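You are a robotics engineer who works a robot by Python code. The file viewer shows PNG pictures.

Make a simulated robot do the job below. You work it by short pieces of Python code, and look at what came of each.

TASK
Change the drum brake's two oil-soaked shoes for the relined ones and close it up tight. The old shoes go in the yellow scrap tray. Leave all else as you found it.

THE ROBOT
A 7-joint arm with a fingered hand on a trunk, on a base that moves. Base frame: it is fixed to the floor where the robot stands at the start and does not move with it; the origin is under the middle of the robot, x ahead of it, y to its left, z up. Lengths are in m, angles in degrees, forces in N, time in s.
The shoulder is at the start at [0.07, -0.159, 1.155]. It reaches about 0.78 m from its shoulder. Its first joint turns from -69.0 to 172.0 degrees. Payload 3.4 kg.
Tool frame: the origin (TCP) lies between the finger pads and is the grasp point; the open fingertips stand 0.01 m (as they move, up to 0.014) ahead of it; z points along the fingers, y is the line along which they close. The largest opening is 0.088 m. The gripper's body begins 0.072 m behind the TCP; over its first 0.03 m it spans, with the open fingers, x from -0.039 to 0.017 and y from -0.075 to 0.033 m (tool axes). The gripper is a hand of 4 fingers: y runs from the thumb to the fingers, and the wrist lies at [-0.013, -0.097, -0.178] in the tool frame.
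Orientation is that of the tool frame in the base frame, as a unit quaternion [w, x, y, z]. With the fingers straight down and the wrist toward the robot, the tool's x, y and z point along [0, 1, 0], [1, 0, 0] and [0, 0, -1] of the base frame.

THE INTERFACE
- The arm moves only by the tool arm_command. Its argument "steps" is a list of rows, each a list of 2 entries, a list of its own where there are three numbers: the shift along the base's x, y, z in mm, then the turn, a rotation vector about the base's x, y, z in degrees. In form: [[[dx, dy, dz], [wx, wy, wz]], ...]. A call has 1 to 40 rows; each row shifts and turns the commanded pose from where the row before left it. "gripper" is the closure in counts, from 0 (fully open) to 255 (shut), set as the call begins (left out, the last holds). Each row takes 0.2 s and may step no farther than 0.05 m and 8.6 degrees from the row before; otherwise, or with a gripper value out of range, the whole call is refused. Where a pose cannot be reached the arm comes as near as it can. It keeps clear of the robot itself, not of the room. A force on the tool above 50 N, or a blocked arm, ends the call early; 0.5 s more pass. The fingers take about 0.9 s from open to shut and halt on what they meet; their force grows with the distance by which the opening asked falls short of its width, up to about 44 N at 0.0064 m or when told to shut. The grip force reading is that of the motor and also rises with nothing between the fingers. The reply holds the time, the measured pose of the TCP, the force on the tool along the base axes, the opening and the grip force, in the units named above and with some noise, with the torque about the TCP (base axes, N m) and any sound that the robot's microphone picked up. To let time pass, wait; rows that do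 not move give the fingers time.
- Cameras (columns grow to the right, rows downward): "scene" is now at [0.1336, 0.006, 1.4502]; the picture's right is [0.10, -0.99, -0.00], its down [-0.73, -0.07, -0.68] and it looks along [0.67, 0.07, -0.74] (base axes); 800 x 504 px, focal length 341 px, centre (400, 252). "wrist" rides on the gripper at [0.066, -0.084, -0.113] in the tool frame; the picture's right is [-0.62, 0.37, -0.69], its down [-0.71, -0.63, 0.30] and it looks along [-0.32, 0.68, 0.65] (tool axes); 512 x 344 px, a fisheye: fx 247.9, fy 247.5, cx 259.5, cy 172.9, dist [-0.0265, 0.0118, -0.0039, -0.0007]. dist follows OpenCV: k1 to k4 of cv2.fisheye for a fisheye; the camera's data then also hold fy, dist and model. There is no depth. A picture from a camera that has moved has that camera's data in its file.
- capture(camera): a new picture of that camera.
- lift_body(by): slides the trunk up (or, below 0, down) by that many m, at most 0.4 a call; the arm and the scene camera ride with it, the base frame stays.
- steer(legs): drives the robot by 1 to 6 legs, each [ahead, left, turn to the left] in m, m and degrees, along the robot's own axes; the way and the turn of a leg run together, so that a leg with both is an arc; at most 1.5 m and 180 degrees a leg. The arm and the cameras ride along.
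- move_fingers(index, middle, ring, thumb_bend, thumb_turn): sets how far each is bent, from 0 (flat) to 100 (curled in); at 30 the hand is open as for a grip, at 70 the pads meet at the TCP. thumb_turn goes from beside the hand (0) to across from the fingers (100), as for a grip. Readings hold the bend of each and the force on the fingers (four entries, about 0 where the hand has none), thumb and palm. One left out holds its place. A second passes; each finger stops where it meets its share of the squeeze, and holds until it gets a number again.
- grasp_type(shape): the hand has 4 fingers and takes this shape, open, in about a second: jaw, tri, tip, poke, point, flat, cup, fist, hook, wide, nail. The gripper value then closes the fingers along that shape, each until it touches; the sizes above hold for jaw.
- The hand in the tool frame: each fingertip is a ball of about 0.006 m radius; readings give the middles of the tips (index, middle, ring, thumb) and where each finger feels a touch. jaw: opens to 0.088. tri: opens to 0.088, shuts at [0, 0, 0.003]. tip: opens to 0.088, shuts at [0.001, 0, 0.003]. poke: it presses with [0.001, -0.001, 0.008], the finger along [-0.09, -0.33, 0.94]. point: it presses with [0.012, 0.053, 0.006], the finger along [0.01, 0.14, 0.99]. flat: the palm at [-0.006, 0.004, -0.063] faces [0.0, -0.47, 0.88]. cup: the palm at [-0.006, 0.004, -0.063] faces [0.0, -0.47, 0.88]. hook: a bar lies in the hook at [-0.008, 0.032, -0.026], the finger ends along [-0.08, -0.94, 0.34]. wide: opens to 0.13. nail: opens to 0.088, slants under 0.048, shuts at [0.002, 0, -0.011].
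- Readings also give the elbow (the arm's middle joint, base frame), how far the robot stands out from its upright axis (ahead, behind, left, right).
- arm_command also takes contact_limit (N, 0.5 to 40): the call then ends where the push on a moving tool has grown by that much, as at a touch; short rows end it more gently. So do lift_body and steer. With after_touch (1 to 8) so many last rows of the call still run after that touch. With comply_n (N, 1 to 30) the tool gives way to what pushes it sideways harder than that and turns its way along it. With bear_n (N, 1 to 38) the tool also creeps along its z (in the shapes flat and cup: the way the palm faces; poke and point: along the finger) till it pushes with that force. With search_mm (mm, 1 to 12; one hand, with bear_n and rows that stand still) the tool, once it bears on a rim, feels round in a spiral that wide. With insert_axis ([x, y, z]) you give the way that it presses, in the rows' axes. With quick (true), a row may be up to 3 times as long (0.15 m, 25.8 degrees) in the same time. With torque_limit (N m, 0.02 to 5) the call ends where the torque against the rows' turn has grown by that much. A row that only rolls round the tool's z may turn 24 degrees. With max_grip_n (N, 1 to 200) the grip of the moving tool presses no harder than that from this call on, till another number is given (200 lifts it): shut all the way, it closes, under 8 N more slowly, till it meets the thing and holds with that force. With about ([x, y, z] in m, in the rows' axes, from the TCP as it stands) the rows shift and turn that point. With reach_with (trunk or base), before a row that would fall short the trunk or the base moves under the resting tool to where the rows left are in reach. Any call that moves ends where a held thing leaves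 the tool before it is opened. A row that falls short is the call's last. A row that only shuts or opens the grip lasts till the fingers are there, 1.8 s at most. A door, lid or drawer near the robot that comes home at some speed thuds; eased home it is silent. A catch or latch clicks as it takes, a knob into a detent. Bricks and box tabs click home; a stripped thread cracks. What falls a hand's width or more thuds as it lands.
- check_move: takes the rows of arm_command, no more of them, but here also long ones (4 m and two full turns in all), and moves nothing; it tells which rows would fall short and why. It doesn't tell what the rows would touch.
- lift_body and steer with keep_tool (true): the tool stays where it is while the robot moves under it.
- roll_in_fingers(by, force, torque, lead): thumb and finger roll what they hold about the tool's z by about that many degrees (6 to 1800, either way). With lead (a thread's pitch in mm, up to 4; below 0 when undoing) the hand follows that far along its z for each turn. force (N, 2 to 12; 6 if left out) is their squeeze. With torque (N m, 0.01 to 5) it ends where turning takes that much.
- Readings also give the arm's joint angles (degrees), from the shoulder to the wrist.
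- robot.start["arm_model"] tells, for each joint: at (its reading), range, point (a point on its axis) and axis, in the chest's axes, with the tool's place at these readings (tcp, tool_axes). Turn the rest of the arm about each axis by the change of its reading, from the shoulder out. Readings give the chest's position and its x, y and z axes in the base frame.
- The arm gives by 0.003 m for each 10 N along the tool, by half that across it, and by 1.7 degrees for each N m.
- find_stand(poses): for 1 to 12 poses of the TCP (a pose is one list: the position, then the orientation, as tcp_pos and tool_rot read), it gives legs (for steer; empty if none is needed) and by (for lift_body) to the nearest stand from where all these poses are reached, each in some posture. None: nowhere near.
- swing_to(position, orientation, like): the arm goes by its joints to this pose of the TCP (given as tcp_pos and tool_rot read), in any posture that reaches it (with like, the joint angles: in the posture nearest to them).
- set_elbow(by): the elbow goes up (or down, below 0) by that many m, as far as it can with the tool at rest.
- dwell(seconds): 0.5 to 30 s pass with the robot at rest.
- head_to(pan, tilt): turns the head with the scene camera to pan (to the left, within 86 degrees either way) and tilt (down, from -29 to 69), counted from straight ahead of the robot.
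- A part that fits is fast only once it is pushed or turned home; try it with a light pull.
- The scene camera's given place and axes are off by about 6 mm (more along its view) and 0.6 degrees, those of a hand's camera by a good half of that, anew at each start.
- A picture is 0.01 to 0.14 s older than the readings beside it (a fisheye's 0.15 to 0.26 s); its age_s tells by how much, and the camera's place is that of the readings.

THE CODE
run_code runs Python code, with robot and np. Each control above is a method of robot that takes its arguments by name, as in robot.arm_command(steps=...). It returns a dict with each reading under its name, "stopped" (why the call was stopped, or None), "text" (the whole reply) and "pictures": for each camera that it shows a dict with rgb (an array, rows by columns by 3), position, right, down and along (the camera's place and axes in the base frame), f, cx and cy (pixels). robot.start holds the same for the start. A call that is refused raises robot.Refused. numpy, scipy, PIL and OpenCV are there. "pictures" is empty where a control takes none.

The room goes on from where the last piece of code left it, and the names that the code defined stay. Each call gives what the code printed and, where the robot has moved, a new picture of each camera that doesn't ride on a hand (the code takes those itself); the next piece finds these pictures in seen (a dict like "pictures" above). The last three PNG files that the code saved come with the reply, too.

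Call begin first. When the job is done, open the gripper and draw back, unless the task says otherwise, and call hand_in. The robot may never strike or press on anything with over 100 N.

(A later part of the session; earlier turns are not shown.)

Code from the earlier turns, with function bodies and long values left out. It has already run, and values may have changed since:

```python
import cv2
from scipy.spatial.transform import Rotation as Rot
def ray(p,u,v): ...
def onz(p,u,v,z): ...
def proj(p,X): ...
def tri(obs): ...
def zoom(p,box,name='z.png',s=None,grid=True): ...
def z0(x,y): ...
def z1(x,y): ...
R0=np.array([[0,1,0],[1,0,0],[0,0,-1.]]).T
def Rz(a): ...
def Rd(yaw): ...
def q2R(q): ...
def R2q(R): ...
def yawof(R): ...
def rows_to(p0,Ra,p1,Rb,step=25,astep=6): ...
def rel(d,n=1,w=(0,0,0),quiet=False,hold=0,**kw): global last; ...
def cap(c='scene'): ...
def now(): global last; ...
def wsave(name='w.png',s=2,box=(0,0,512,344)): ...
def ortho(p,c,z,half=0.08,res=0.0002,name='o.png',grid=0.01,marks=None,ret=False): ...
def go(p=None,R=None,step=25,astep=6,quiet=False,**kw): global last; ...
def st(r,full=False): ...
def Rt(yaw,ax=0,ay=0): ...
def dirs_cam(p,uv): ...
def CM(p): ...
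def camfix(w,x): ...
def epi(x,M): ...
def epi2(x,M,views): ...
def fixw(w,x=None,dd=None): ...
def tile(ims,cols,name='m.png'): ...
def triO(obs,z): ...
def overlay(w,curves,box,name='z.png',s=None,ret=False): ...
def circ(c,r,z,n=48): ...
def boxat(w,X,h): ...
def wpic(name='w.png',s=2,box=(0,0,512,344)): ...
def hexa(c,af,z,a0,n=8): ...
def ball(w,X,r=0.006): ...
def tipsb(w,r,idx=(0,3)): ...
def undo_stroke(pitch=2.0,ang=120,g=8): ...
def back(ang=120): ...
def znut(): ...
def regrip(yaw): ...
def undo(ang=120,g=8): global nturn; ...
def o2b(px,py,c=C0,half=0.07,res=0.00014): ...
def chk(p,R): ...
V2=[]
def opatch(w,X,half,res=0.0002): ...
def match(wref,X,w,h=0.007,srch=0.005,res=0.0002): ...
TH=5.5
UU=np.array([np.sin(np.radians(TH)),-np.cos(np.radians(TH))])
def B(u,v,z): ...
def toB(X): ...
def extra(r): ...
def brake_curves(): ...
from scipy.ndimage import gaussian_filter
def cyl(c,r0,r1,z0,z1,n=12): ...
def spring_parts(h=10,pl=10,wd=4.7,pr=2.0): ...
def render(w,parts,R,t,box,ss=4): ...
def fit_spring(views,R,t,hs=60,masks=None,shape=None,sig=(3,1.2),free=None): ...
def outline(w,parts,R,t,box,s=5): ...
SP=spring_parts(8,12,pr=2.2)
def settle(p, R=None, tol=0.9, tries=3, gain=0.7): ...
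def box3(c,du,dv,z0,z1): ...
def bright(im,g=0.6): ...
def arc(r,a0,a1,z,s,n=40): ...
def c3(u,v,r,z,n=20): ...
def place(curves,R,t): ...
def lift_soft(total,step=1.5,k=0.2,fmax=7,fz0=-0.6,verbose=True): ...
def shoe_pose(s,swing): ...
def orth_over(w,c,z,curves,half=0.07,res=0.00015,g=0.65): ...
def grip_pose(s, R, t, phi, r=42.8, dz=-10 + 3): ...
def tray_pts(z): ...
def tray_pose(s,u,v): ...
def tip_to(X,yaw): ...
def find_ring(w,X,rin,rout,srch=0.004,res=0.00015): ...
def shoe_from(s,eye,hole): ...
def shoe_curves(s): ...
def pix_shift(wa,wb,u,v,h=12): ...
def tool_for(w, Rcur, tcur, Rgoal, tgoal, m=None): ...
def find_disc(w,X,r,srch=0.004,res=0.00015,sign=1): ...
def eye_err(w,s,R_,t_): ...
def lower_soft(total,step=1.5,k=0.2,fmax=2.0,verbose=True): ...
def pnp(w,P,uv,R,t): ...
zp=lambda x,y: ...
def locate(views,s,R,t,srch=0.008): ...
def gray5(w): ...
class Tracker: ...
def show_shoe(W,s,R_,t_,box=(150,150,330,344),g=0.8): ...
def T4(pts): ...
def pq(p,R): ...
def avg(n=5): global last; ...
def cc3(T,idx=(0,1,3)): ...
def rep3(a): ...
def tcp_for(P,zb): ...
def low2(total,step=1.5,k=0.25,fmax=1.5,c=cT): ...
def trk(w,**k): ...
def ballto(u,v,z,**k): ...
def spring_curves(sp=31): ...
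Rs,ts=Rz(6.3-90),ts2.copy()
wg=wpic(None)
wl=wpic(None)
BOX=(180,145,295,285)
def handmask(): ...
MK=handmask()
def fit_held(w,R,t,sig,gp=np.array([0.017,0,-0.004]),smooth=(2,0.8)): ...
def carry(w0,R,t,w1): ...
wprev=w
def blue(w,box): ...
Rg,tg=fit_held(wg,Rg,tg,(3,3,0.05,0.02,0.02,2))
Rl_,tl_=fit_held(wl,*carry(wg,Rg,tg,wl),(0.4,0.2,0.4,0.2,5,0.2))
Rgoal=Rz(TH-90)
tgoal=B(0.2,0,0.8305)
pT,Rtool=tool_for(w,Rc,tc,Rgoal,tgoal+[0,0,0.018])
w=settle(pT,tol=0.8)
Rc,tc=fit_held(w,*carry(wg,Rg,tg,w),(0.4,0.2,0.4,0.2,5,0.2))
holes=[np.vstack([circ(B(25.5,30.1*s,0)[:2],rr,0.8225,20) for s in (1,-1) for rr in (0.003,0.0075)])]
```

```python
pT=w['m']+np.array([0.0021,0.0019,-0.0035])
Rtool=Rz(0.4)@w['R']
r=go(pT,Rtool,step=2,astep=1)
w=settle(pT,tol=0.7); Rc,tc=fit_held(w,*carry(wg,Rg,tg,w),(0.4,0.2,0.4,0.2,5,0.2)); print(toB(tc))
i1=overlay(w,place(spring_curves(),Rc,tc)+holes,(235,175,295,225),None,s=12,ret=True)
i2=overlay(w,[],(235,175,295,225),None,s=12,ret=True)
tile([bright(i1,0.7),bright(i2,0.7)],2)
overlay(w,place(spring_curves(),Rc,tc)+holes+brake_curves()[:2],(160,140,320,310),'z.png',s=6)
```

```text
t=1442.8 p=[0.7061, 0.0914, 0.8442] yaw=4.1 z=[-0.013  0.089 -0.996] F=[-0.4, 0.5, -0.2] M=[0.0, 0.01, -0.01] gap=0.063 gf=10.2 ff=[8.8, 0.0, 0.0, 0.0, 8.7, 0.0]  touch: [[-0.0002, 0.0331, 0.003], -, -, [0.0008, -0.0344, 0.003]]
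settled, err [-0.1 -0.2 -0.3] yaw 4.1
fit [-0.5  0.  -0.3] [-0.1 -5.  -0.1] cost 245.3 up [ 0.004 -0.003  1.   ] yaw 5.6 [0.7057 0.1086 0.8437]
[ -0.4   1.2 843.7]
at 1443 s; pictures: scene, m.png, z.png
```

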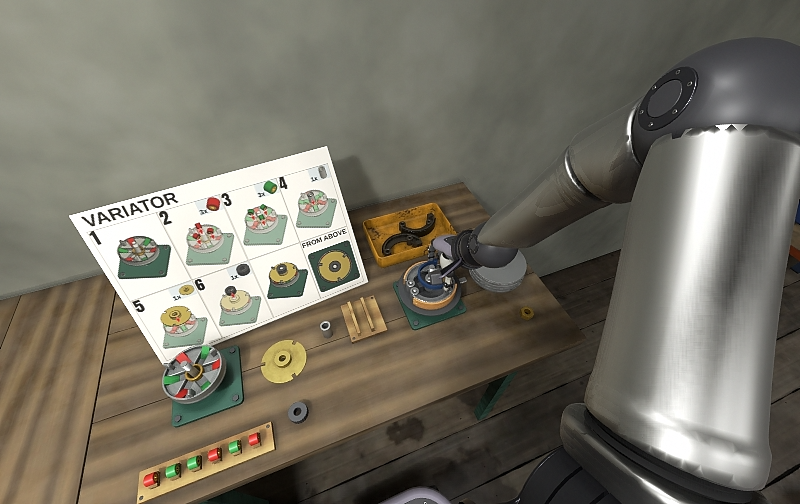

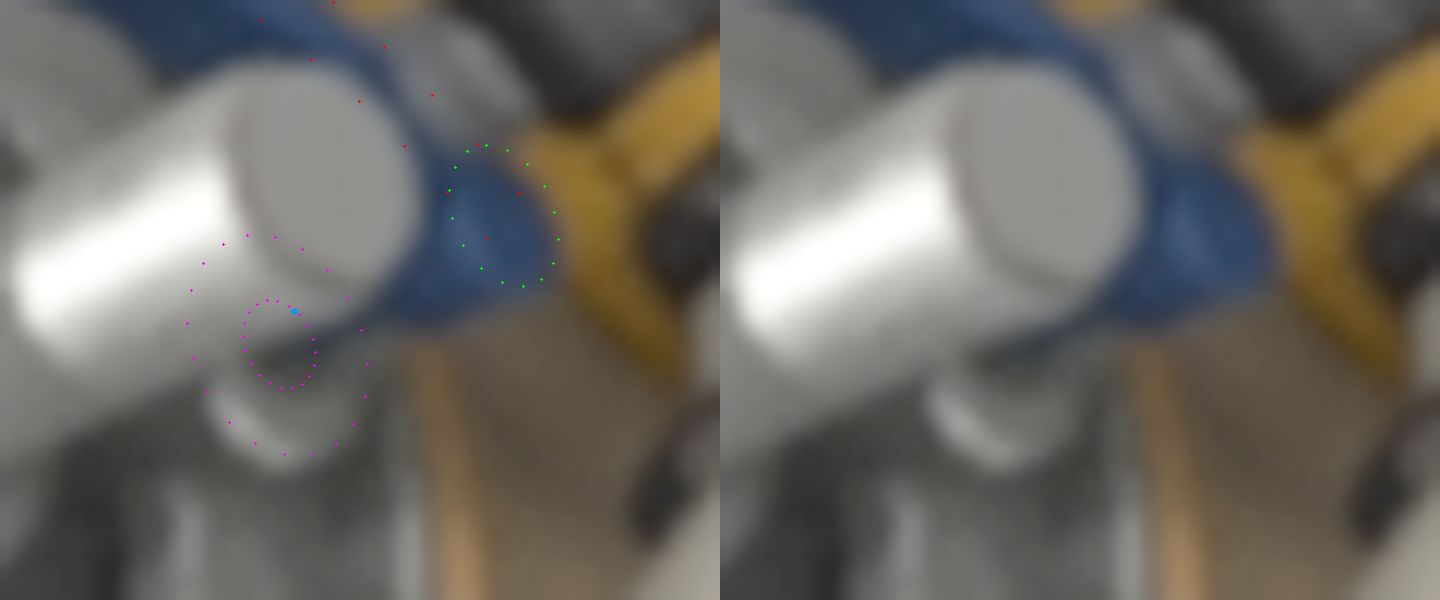

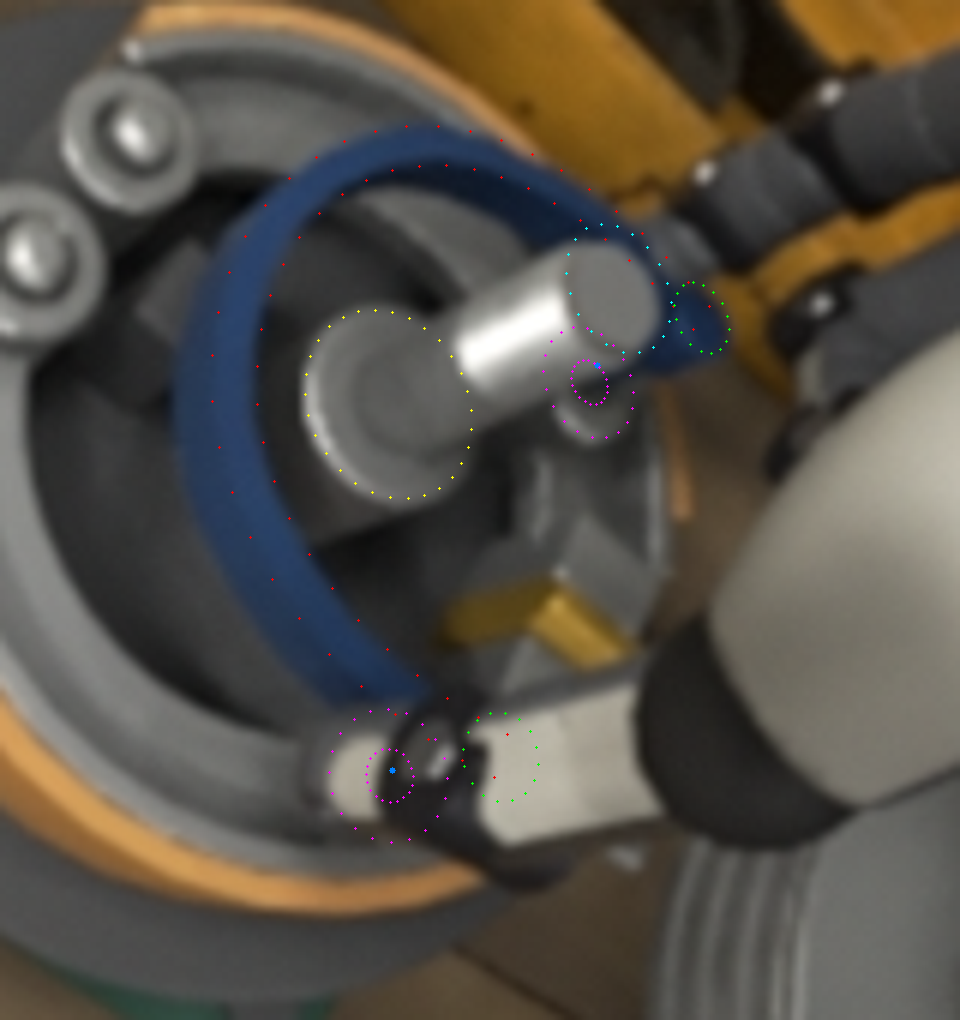

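```python
for k in range(5):
    r=rel([0,0,-1.3],hold=4,quiet=True); f=np.array(r['mean force'])
    print(toB(r['tcp_pos']),f,r['finger forces'][0],r['finger forces'][4],r['finger_gap'])
    w=wpic(None); Rc,tc=fit_held(w,*carry(wg,Rg,tg,w),(0.4,0.2,0.4,0.2,5,0.2),smooth=(2,))
    if f[2]>0.6 or abs(Rc[1,2])>0.04: break
overlay(w,place(spring_curves(),Rc,tc)+holes+brake_curves()[:2],(160,140,320,310),'z.png',s=6)
```

```text
[ 15.4   0.8 842.1] [-0.11 -0.22 -0.4 ] 8.6 8.7 0.063
fit [-0.5  0.  -0.2] [-0.  -6.4 -0. ] cost 241.5 up [0.001 0.024 1.   ] yaw 5.7 [0.7057 0.1102 0.8418]
[ 16.8  -0.3 841. ] [ 0.05 -0.05 -0.36] 8.9 8.7 0.063
fit [-0.3  0.  -0.2] [-0.1 -6.7 -0. ] cost 253.5 up [0.    0.029 1.   ] yaw 5.6 [0.7055 0.1089 0.841 ]
[ 16.4   0.4 840.6] [-0.1  -0.16 -0.47] 9.0 8.7 0.063
fit [-0.3  0.  -0.2] [-0.1 -8.2 -0. ] cost 271.3 up [-0.001  0.055  0.999] yaw 5.7 [0.7063 0.1097 0.8397]
at 1448 s; pictures: scene, z.png
```

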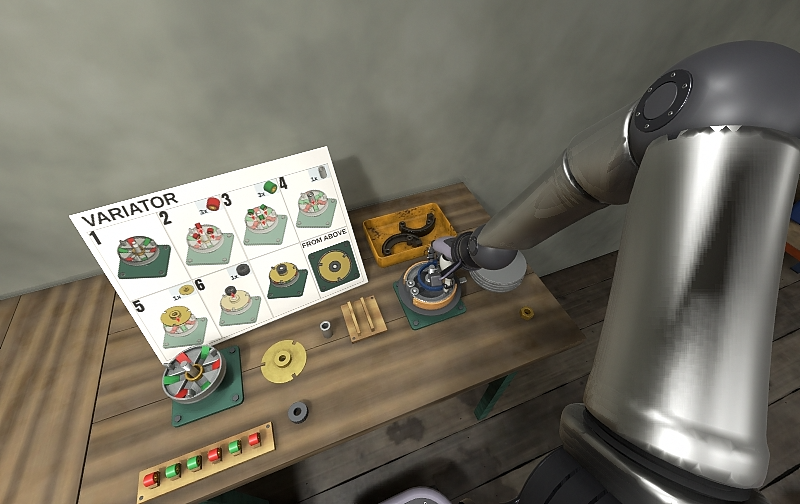

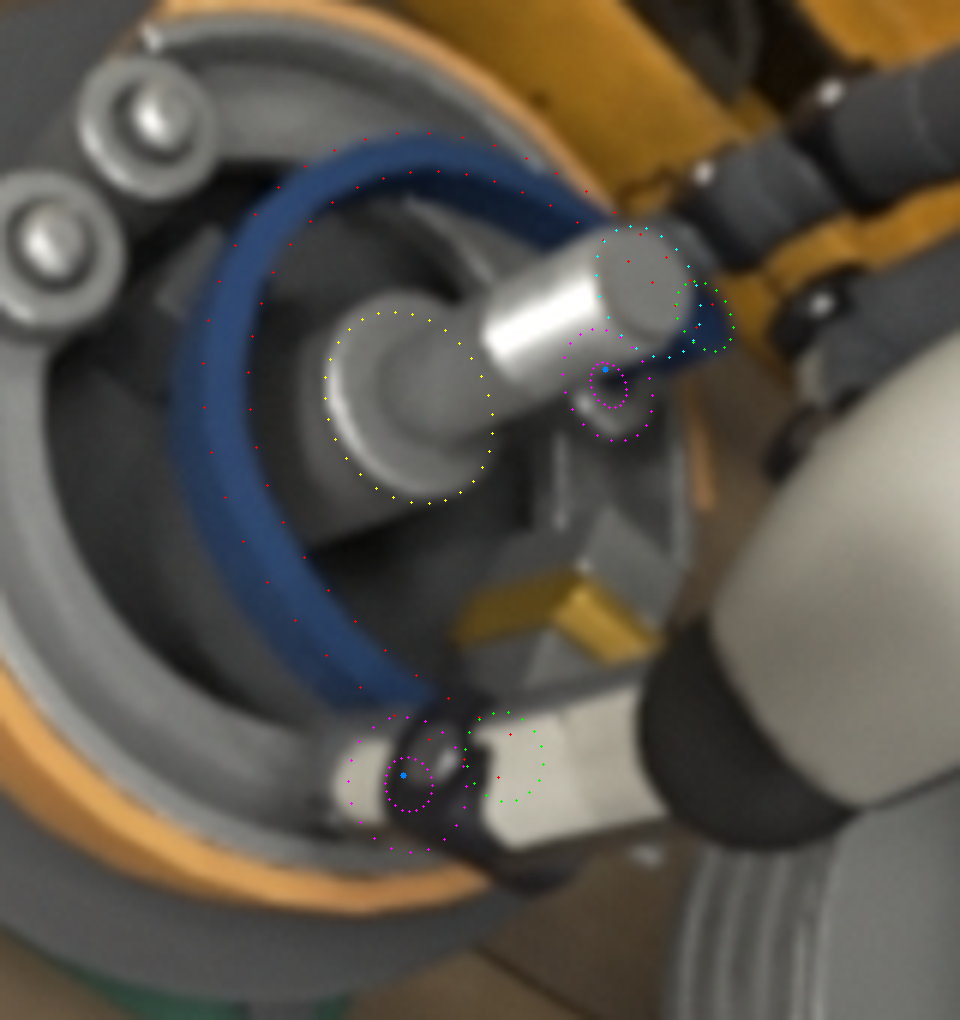

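```python
for k in range(12):
    du=float(np.clip(-(Rc[:,2]@np.r_[UU[:2],0])*14,-0.8,0.8))
    lat=np.clip(f[:2]*0.25*(np.hypot(*f[:2])>0.6),-0.5,0.5)+du*UU[:2]
    r=rel([lat[0],lat[1],-1.3],hold=4,quiet=True); f=np.array(r['mean force'])
    print(toB(r['tcp_pos']),f,r['finger forces'][0],r['finger forces'][4],r['finger_gap'],' '.join(l for l in r['text'].split('\n') if 'sound' in l or 'heard' in l))
    w=wpic(None); Rc,tc=fit_held(w,*carry(wg,Rg,tg,w),(0.4,0.2,0.4,0.2,5,0.2),smooth=(3,1.5))
    if f[2]>1.2 or abs(Rc[1,2])>0.12: break
overlay(w,place(spring_curves(),Rc,tc)+holes+brake_curves()[:2],(160,140,320,310),'z.png',s=6)
```

```text
[ 17.6   0.8 838.4] [ 0.1  -0.07 -0.38] 8.9 8.8 0.063 
fit [-0.3  0.  -0.2] [-0.1 -6.2 -0.1] cost 303.2 up [0.002 0.02  1.   ] yaw 5.6 [0.7063 0.1081 0.8385]
[ 17.6  -1.  837.6] [ 0.25 -0.14 -0.38] 8.9 8.9 0.063 
fit [-0.3 -0.  -0.2] [-0.1 -6.6 -0.1] cost 302.6 up [0.001 0.026 1.   ] yaw 5.5 [0.7052 0.1081 0.8366]
[ 18.   -0.5 835.9] [ 0.15 -0.03 -0.21] 9.0 8.7 0.063 
fit [-0.4 -0.  -0.2] [-0.1 -5.5 -0.1] cost 302.1 up [0.003 0.006 1.   ] yaw 5.5 [0.7053 0.1074 0.8352]
[ 18.    0.4 834. ] [ 0.03 -0.05 -0.29] 8.8 8.9 0.063 
fit [-0.4 -0.  -0.3] [-0.1 -6.3 -0.1] cost 309.4 up [0.004 0.021 1.   ] yaw 5.5 [0.7059 0.1081 0.8343]
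[ 19.6  -0.3 833.6] [ 0.02  0.26 -0.57] 8.9 8.8 0.063 
fit [-0.4 -0.  -0.3] [-0.1 -5.1 -0.1] cost 309.4 up [ 0.005 -0.001  1.   ] yaw 5.6 [0.7058 0.1067 0.8332]
[ 18.1   0.6 833.7] [ 0.23 -0.71  1.09] 8.9 11.4 0.063 
fit [-0.4 -0.  -0.3] [-0.1 -6.5 -0.1] cost 316.0 up [0.007 0.025 1.   ] yaw 5.6 [0.7057 0.1078 0.8332]
[ 18.7   0.7 833.5] [ 0.17 -0.14  4.45] 8.7 13.0 0.0629 
fit [-0.6 -0.  -0.2] [-0.1 -5.3 -0.1] cost 317.1 up [0.007 0.005 1.   ] yaw 5.6 [0.7064 0.1076 0.8331]
at 1459 s; pictures: scene, z.png
```

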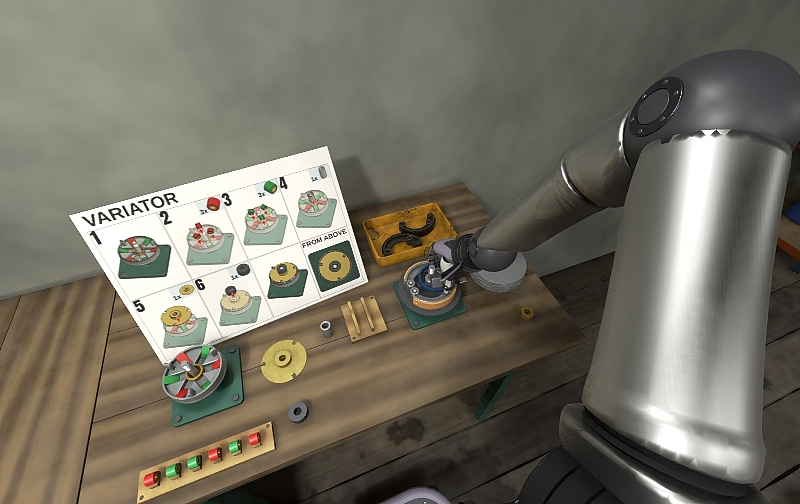

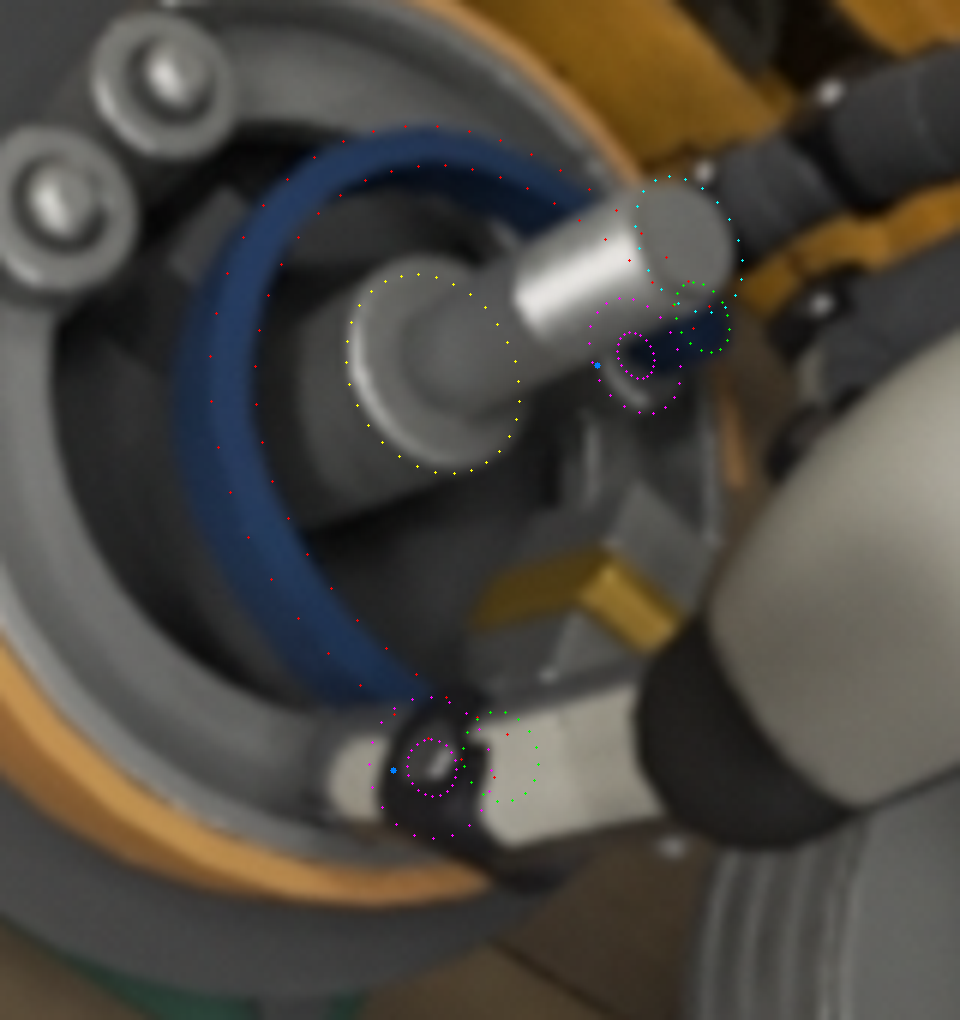

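```python
r=rel([0,0,1.8],hold=3)
r=rel([0,0,0],hold=5,gripper=30); print([l for l in r['text'].split('\n') if 'sound' in l or 'heard' in l])
w=wpic(None); Rc,tc=fit_held(w,Rc,tc-[0,0,0.002],(1,1,2,1,2,1),smooth=(3,1.5))
r=rel([0,0,12],n=4,hold=1)
r=rel([0,0,58],n=4,hold=1)
r=go(np.array([0.73,0.07,0.905]),Rd(20))
v2=wpic(None)
r=go(np.array([0.73,0.15,0.905]),Rd(110))
v1=wpic('w.png')
r=go(np.array([0.76,0.12,0.905]),Rd(70))
v3=wpic(None)
R_,t_,x,c=fit_spring([v1,v2,v3],Rgoal,B(0,0,0.831)); print(R_[:,2],toB(t_),yawof(R_@R0)+90)
tile([bright(overlay(w,place(spring_curves(),R_,t_),tuple(int(a) for a in boxat(w,t_,62)),None,s=4,ret=True),0.8) for w in (v1,v2,v3)],3)
```

```text
t=1460.3 p=[0.7061, 0.0879, 0.8326] yaw=4.1 z=[-0.016  0.088 -0.996] F=[0.65, 0.16, 0.85] M=[0.0, 0.01, 0.0] gap=0.0631 gf=9.9 ff=[9.3, 0.0, 0.1, 0.0, 9.8, 0.0]  touch: [[0.0005, 0.0331, 0.004], -, -, [0.0017, -0.0344, 0.003]]
t=1462.5 p=[0.7061, 0.0878, 0.8326] yaw=4.1 z=[-0.014  0.09  -0.996] F=[0.21, 0.15, 0.2] M=[0.0, -0.03, 0.0] gap=0.0787 gf=0.1 ff=[0.2, 0.0, 0.0, 0.0, 0.0, 0.1]  
[]
fit [ 0.8 -0.2 -1. ] [ 0.6  2.3 -0.5] cost 300.7 up [ 0.001 -0.037  0.999] yaw 5.1 [0.7064 0.1065 0.8308]
t=1464.4 p=[0.707, 0.0885, 0.845] yaw=4.1 z=[-0.014  0.09  -0.996] F=[0.6, 0.5, -0.1] M=[-0.04, 0.01, 0.0] gap=0.0787 gf=0.0 ff=[0.0, 0.0, 0.0, 0.1, 0.0, 0.0]  
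t=1465.6 p=[0.7058, 0.0896, 0.9024] yaw=4.1 z=[-0.014  0.09  -0.996] F=[0.2, 0.2, 0.2] M=[0.01, 0.01, 0.02] gap=0.0787 gf=0.0 ff=[0.0, 0.0, 0.0, 0.0, 0.0, 0.0]  
t=1467.3 p=[0.7293, 0.0689, 0.9051] yaw=20.0 z=[ 0.002 -0.001 -1.   ] F=[0.2, 0.7, -1.0] M=[-0.03, -0.01, -0.02] gap=0.0787 gf=0.1 ff=[0.1, 0.0, 0.0, 0.0, 0.1, 0.1]  
t=1472.1 p=[0.7323, 0.1516, 0.9047] yaw=110.1 z=[-0.001 -0.004 -1.   ] F=[0.1, 0.9, 0.3] M=[-0.04, -0.02, 0.02] gap=0.0787 gf=0.1 ff=[0.1, 0.1, 0.0, 0.0, 0.0, 0.1]  
t=1475.2 p=[0.7589, 0.1189, 0.905] yaw=70.2 z=[ 0.  0. -1.] F=[0.2, 0.4, 0.5] M=[0.0, -0.01, 0.03] gap=0.0787 gf=0.1 ff=[0.0, 0.0, 0.1, 0.0, 0.0, 0.0]  
[ 0.0303 -0.1131  0.9931] [  0.6  -0.2 832.9] 6.258650151298852
at 1476 s; pictures: scene, w.png, m.png
```

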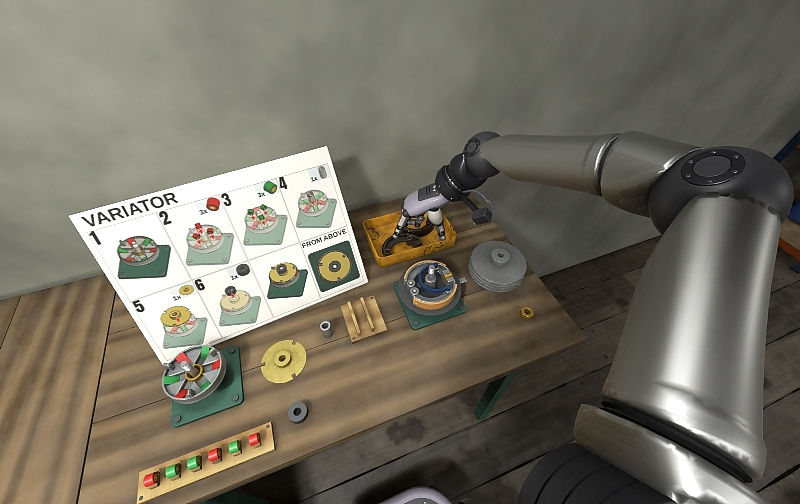

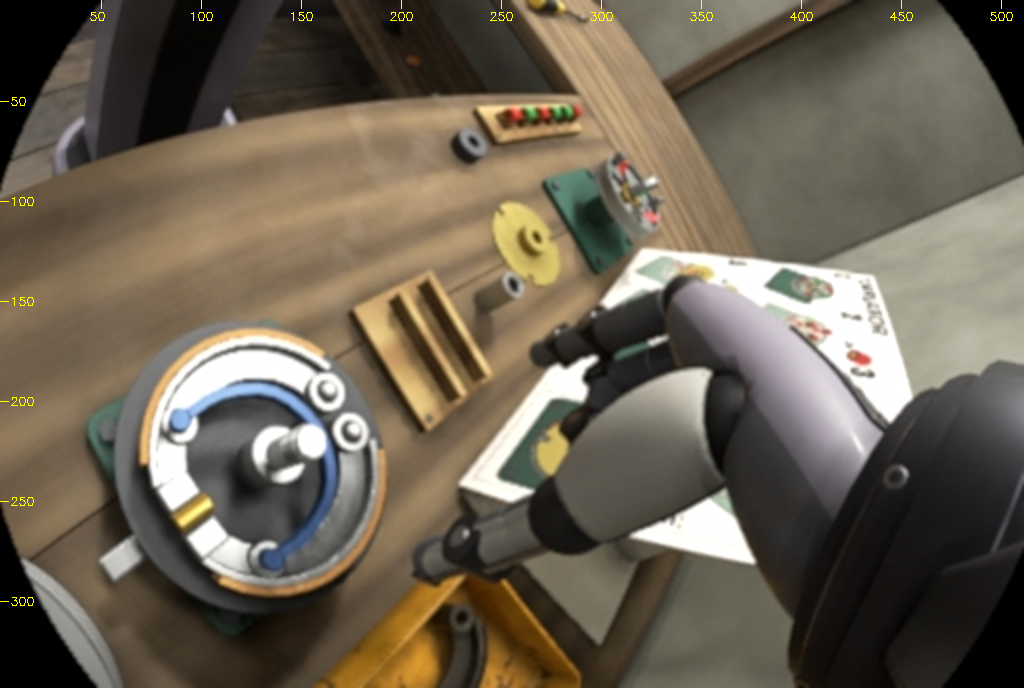

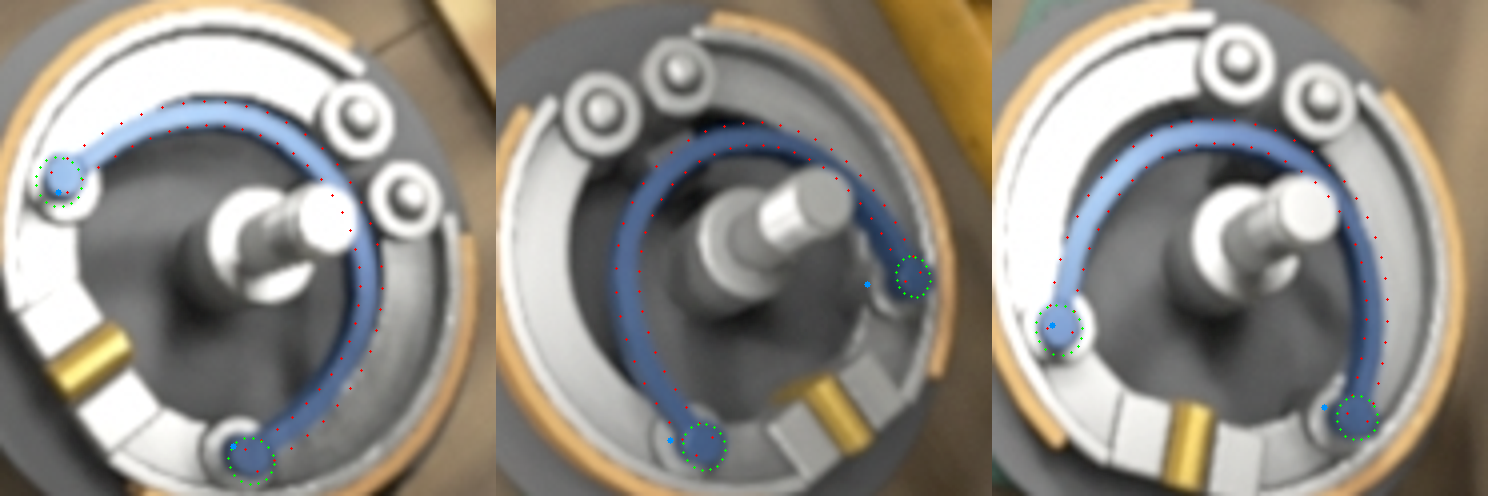

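```python
r=rel([0,0,0],hold=3,gripper=112); print(r['fingertips'],r['finger_gap'])
r=go(B(25.5,0.5,0.905),Rd(5.5))
r=go(B(25.5,0.5,0.846),Rd(5.5),step=12)
w=settle(B(25.5,0.5,0.846),tol=0.7)
for k in range(14):
    r=rel([0,0,-1.5],hold=3,quiet=True); f=np.array(r['mean force'])
    print(toB(r['tcp_pos']),f,r['finger forces'][0],r['finger forces'][4],r.get('touch'),' '.join(l for l in r['text'].split('\n') if 'sound' in l or 'heard' in l))
    if f[2]>10: break
w=wpic('z.png',s=6,box=(160,140,320,310))
r=rel([0,0,12],n=4,hold=1)
```

```text
t=1477.7 p=[0.7591, 0.1192, 0.9051] yaw=70.1 z=[-0.004  0.001 -1.   ] F=[0.09, -0.19, -0.19] M=[0.03, 0.01, 0.01] gap=0.0506 gf=0.1 ff=[0.1, 0.1, 0.0, 0.0, 0.1, 0.0]  
[[-0.0002, 0.03, 0.0028], [-0.007, -0.0037, -0.0401], [-0.0208, -0.0059, -0.0461], [-0.0004, -0.0308, 0.0029]] 0.0506
t=1481.0 p=[0.7073, 0.0828, 0.905] yaw=5.6 z=[ 0.002 -0.004 -1.   ] F=[0.1, 0.7, -0.9] M=[-0.01, 0.02, 0.03] gap=0.0506 gf=0.1 ff=[0.0, 0.0, 0.0, 0.0, 0.0, 0.1]  
t=1483.1 p=[0.7079, 0.084, 0.8464] yaw=5.4 z=[ 0.001  0.001 -1.   ] F=[-0.4, -0.3, 0.0] M=[-0.01, -0.02, 0.04] gap=0.0506 gf=0.0 ff=[0.0, 0.0, 0.0, 0.1, 0.0, 0.1]  
settled, err [-0.3 -0.7  0.4] yaw 5.4
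[ 25.6  -0.9 845.4] [0.05 0.06 0.03] 0.0 0.0 None 
[ 26.3  -0.1 843.6] [-0.14  0.19  0.  ] 0.0 0.0 None 
[ 26.4  -0.4 843.3] [0.04 0.01 1.14] 0.4 1.5 [[0.0011, 0.0331, 0.0103], None, None, [0.0026, -0.0357, 0.0105]] 
[ 25.1   0.3 842.2] [0.14 0.3  3.19] 0.7 4.0 [[0.0009, 0.0341, 0.0099], None, None, [0.0029, -0.0347, 0.0099]] 
[ 26.    1.5 842.3] [0.5  0.09 8.11] 1.8 6.3 [[0.0007, 0.0322, 0.0093], None, None, [0.0032, -0.0353, 0.01]] 
[ 24.8   1.2 841.7] [ 0.74  0.59 10.52] 0.4 10.4 [[-0.0012, 0.0325, 0.0089], None, None, [0.0027, -0.0351, 0.0092]] 
t=1494.9 p=[0.7073, 0.0822, 0.8493] yaw=5.5 z=[ 0.003  0.003 -1.   ] F=[0.1, 0.2, 0.0] M=[0.02, -0.03, 0.03] gap=0.0487 gf=0.1 ff=[0.0, 0.1, 0.0, 0.0, 0.0, 0.1]
at 1495 s; pictures: scene, z.png
```

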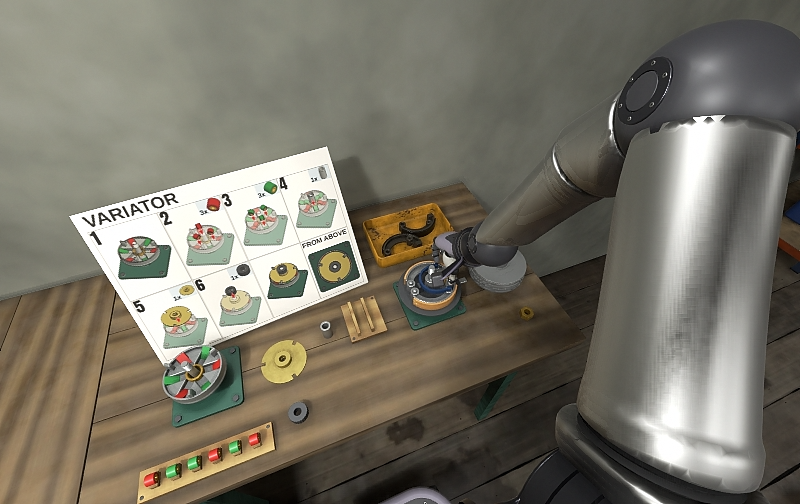

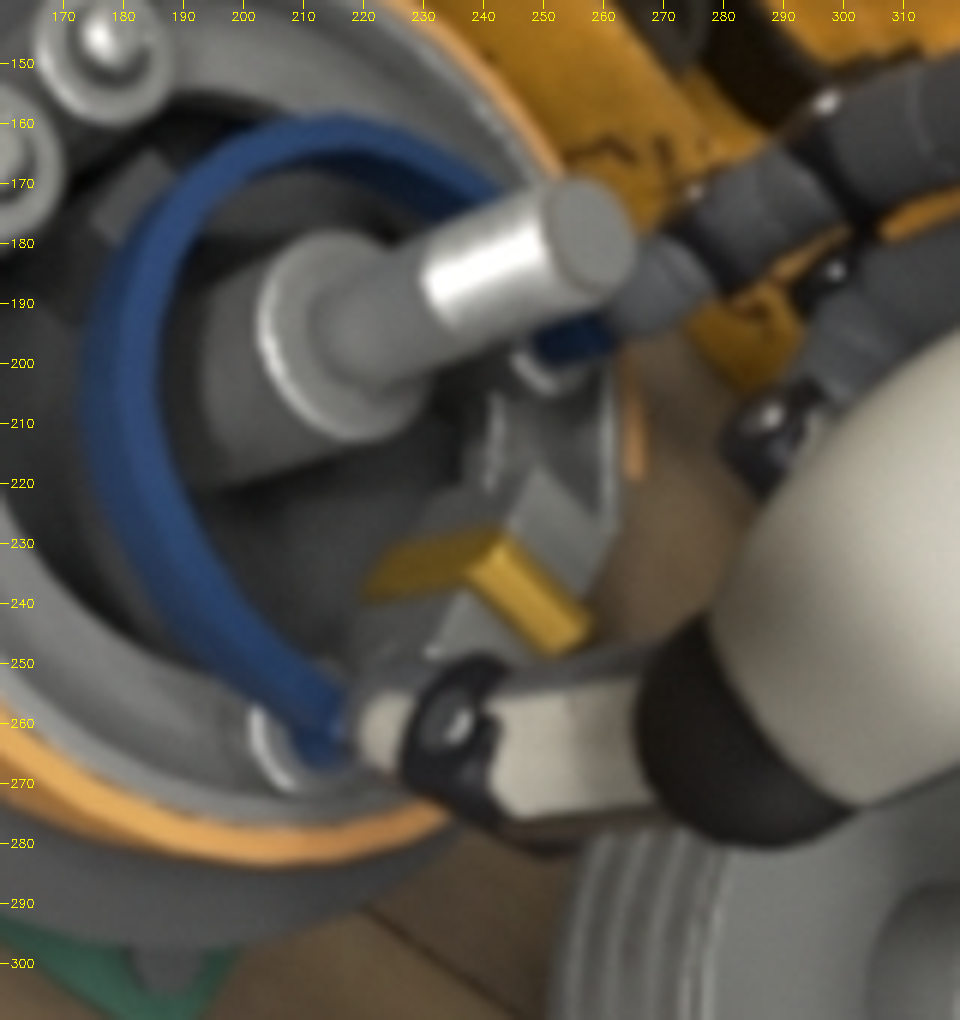

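```python
r=rel([0,0,55],n=4,hold=1)
cands=[]
for k,v in list(globals().items()):
    vs=v if isinstance(v,(list,tuple)) else [v]
    for i,x in enumerate(vs):
        if isinstance(x,dict) and 'rgb' in x and 'position' in x and x['rgb'].shape[0]==344:
            try:
                uv=proj(x,np.array([B(-10,25,0.829),B(-10,-25,0.829),B(13,-31.7,0.829),B(13,31.7,0.829)]))
                sc_=[]
                for u_,v_ in uv:
                    if 3<u_<508 and 3<v_<340: sc_.append(blue(x,(int(u_)-3,int(v_)-3,int(u_)+4,int(v_)+4)).max())
                if len(sc_)>=3 and np.sum(np.array(sc_)>0.6)>=3: cands.append((k,i,x))
            except Exception as e: pass
print([(k,i,np.round(x['position'],3).tolist()) for k,i,x in cands])
import os; print(os.listdir('.'))
```

```text
t=1496.1 p=[0.7068, 0.0819, 0.9044] yaw=5.5 z=[ 0.003  0.003 -1.   ] F=[1.1, 0.0, 0.1] M=[0.01, 0.02, 0.03] gap=0.0487 gf=0.1 ff=[0.0, 0.0, 0.1, 0.1, 0.0, 0.0]  
[('w', 0, [0.616, 0.142, 0.956]), ('Wdr', 0, [0.666, -0.151, 0.972]), ('V', 0, [0.626, 0.013, 1.014]), ('V', 1, [0.643, 0.068, 1.011]), ('V', 2, [0.672, 0.033, 1.013]), ('V', 3, [0.724, 0.031, 1.014]), ('V', 4, [0.602, 0.096, 1.014]), ('V2', 0, [0.626, 0.119, 1.004]), ('V2', 1, [0.528, 0.095, 0.955]), ('V2', 2, [0.489, 0.085, 0.936]), ('V2', 3, [0.508, 0.091, 0.942]), ('V2', 5, [0.493, 0.178, 0.955]), ('V3', 0, [0.629, 0.01, 1.012]), ('V3', 1, [0.642, 0.069, 1.014]), ('V3', 2, [0.671, 0.035, 1.012]), ('V3', 3, [0.602, 0.095, 1.013]), ('V3', 4, [0.638, 0.13, 1.01]), ('V3', 5, [0.655, 0.14, 1.006]), ('Wsp0', 0, [0.612, 0.16, 0.941]), ('v1', 0, [0.698, 0.049, 1.018]), ('v2', 0, [0.626, 0.104, 1.017]), ('v3', 0, [0.667, 0.061, 1.019])]
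['now.json', '.link', '.new', 'a.png', '.mark', 'c.png', 's.png', 'w.png', '.shown', 'z.png', 'printed.txt', 'pics', 'o.png', 'm.png', 'b.png']
at 1496 s; pictures: scene
```

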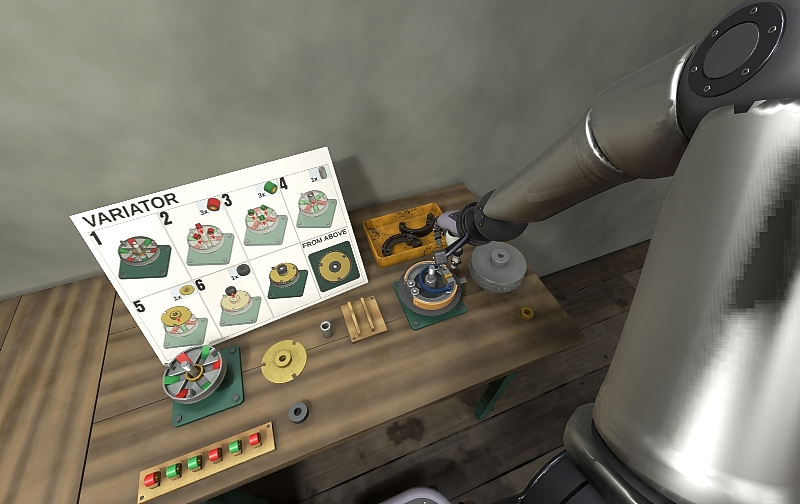

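```python
for i in (1,2,3,5):
    x=V2[i]; print(i,x['tcp'],yawof(x['R']),x['R'][:,2]); chk(x['tcp'],x['R'])
def crop(w,X,h=45,s=6):
    u_,v_=proj(w,np.array([X]))[0]
    M=np.array([[1/s,0,u_-h],[0,1/s,v_-h]]); return cv2.warpAffine(w['rgb'],M,(2*h*s,2*h*s),flags=cv2.INTER_CUBIC|cv2.WARP_INVERSE_MAP)
tile([bright(crop(V2[i],B(0,0,0.825),55,5),0.7) for i in (1,2,3,5)],2)
```

```text
1 [0.6597 0.0397 0.8895] 5.407438596447554 [ 0.4236  0.0393 -0.905 ]
[0.6597 0.0397 0.8895] every row is in reach
2 [0.6208 0.0287 0.871 ] 5.407438596447554 [ 0.4236  0.0393 -0.905 ]
[0.6208 0.0287 0.871 ] every row is in reach
3 [0.6012 0.0313 0.8287] 5.676009344157531 [-0.0027 -0.003  -1.    ]
[0.6012 0.0313 0.8287] every row is in reach
5 [0.5991 0.2002 0.8414] 50.26847911346269 [-0.0014 -0.0038 -1.    ]
[0.5991 0.2002 0.8414] every row is in reach
at 1498 s; pictures: scene, m.png
```

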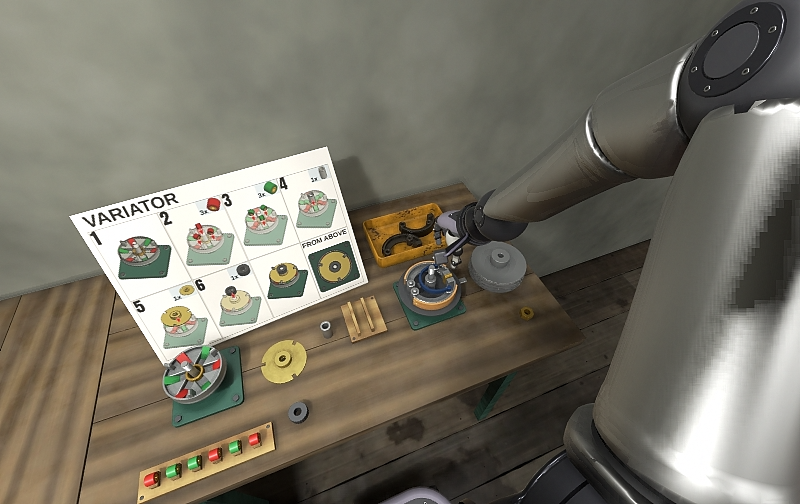

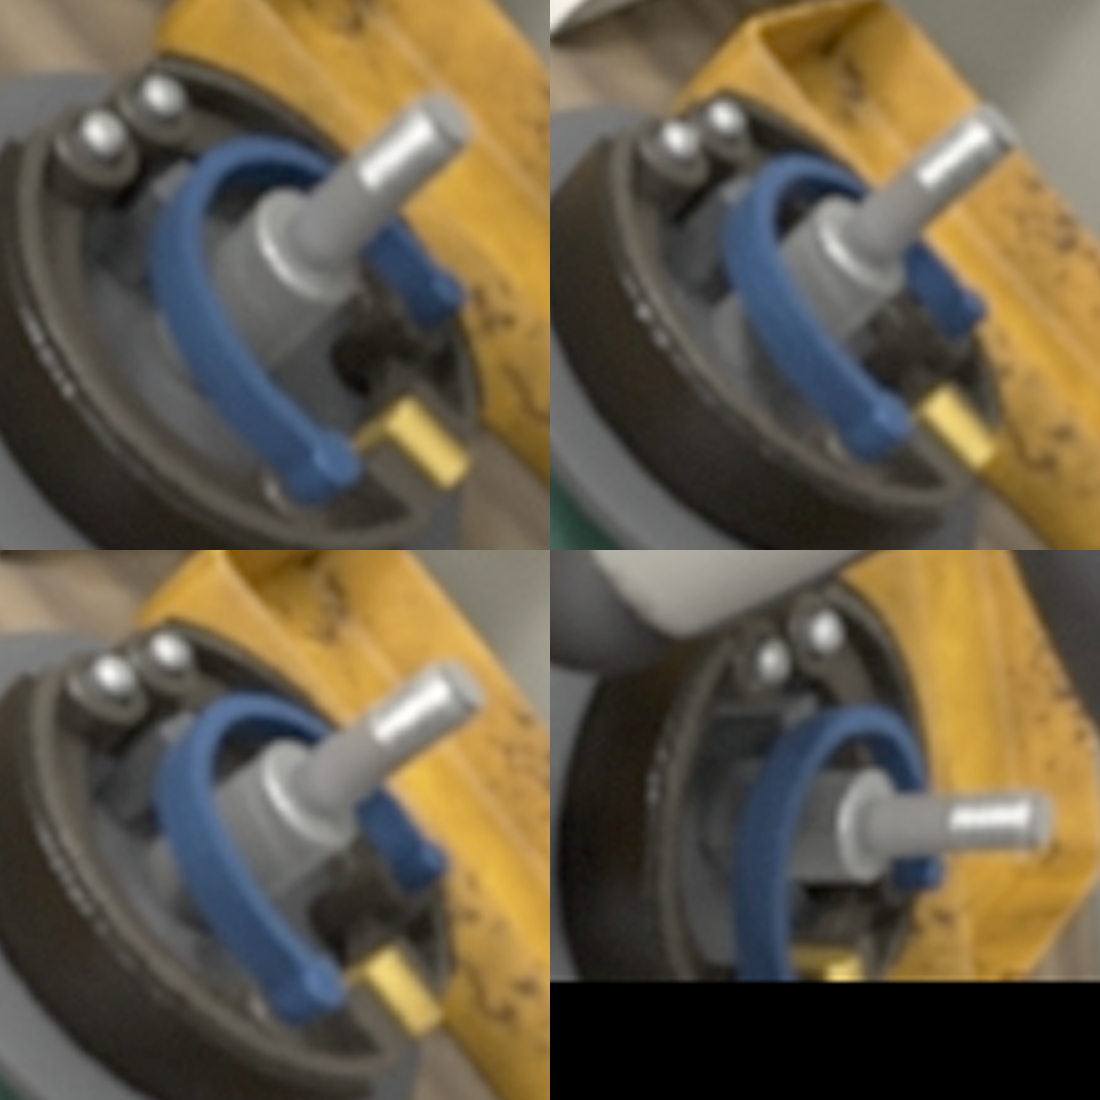

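```python
r=go(np.array([0.66,0.04,0.905]),V2[1]['R'])
r=go(V2[1]['tcp'],V2[1]['R']); n1=settle(V2[1]['tcp'],tol=1.0)
r=go(V2[2]['tcp'],V2[2]['R']); n2=settle(V2[2]['tcp'],tol=1.0)
ims=[bright(crop(w,B(0,0,0.825),55,6),0.7) for w in (V2[1],n1,V2[2],n2)]
tile(ims,2)
```

```text
t=1500.2 p=[0.6602, 0.0403, 0.906] yaw=5.6 z=[ 0.42   0.038 -0.907] F=[-0.2, -0.9, -0.2] M=[0.01, 0.0, -0.01] gap=0.0487 gf=0.0 ff=[0.1, 0.1, 0.0, 0.0, 0.1, 0.0]  
t=1501.5 p=[0.6589, 0.0406, 0.8901] yaw=4.8 z=[ 0.429  0.04  -0.902] F=[-0.7, -0.4, -0.8] M=[0.0, -0.01, 0.0] gap=0.0487 gf=0.1 ff=[0.0, 0.0, 0.0, 0.0, 0.0, 0.0]  
settled, err [-0.4  0.7 -0. ] yaw 5.0
t=1504.2 p=[0.6198, 0.0284, 0.8705] yaw=5.6 z=[ 0.425  0.044 -0.904] F=[-0.6, -0.4, 0.3] M=[0.0, 0.0, 0.03] gap=0.0487 gf=0.1 ff=[0.0, 0.0, 0.0, 0.0, 0.0, 0.1]  
settled, err [ 0.2  0.5 -0.2] yaw 5.6
at 1506 s; pictures: scene, m.png
```

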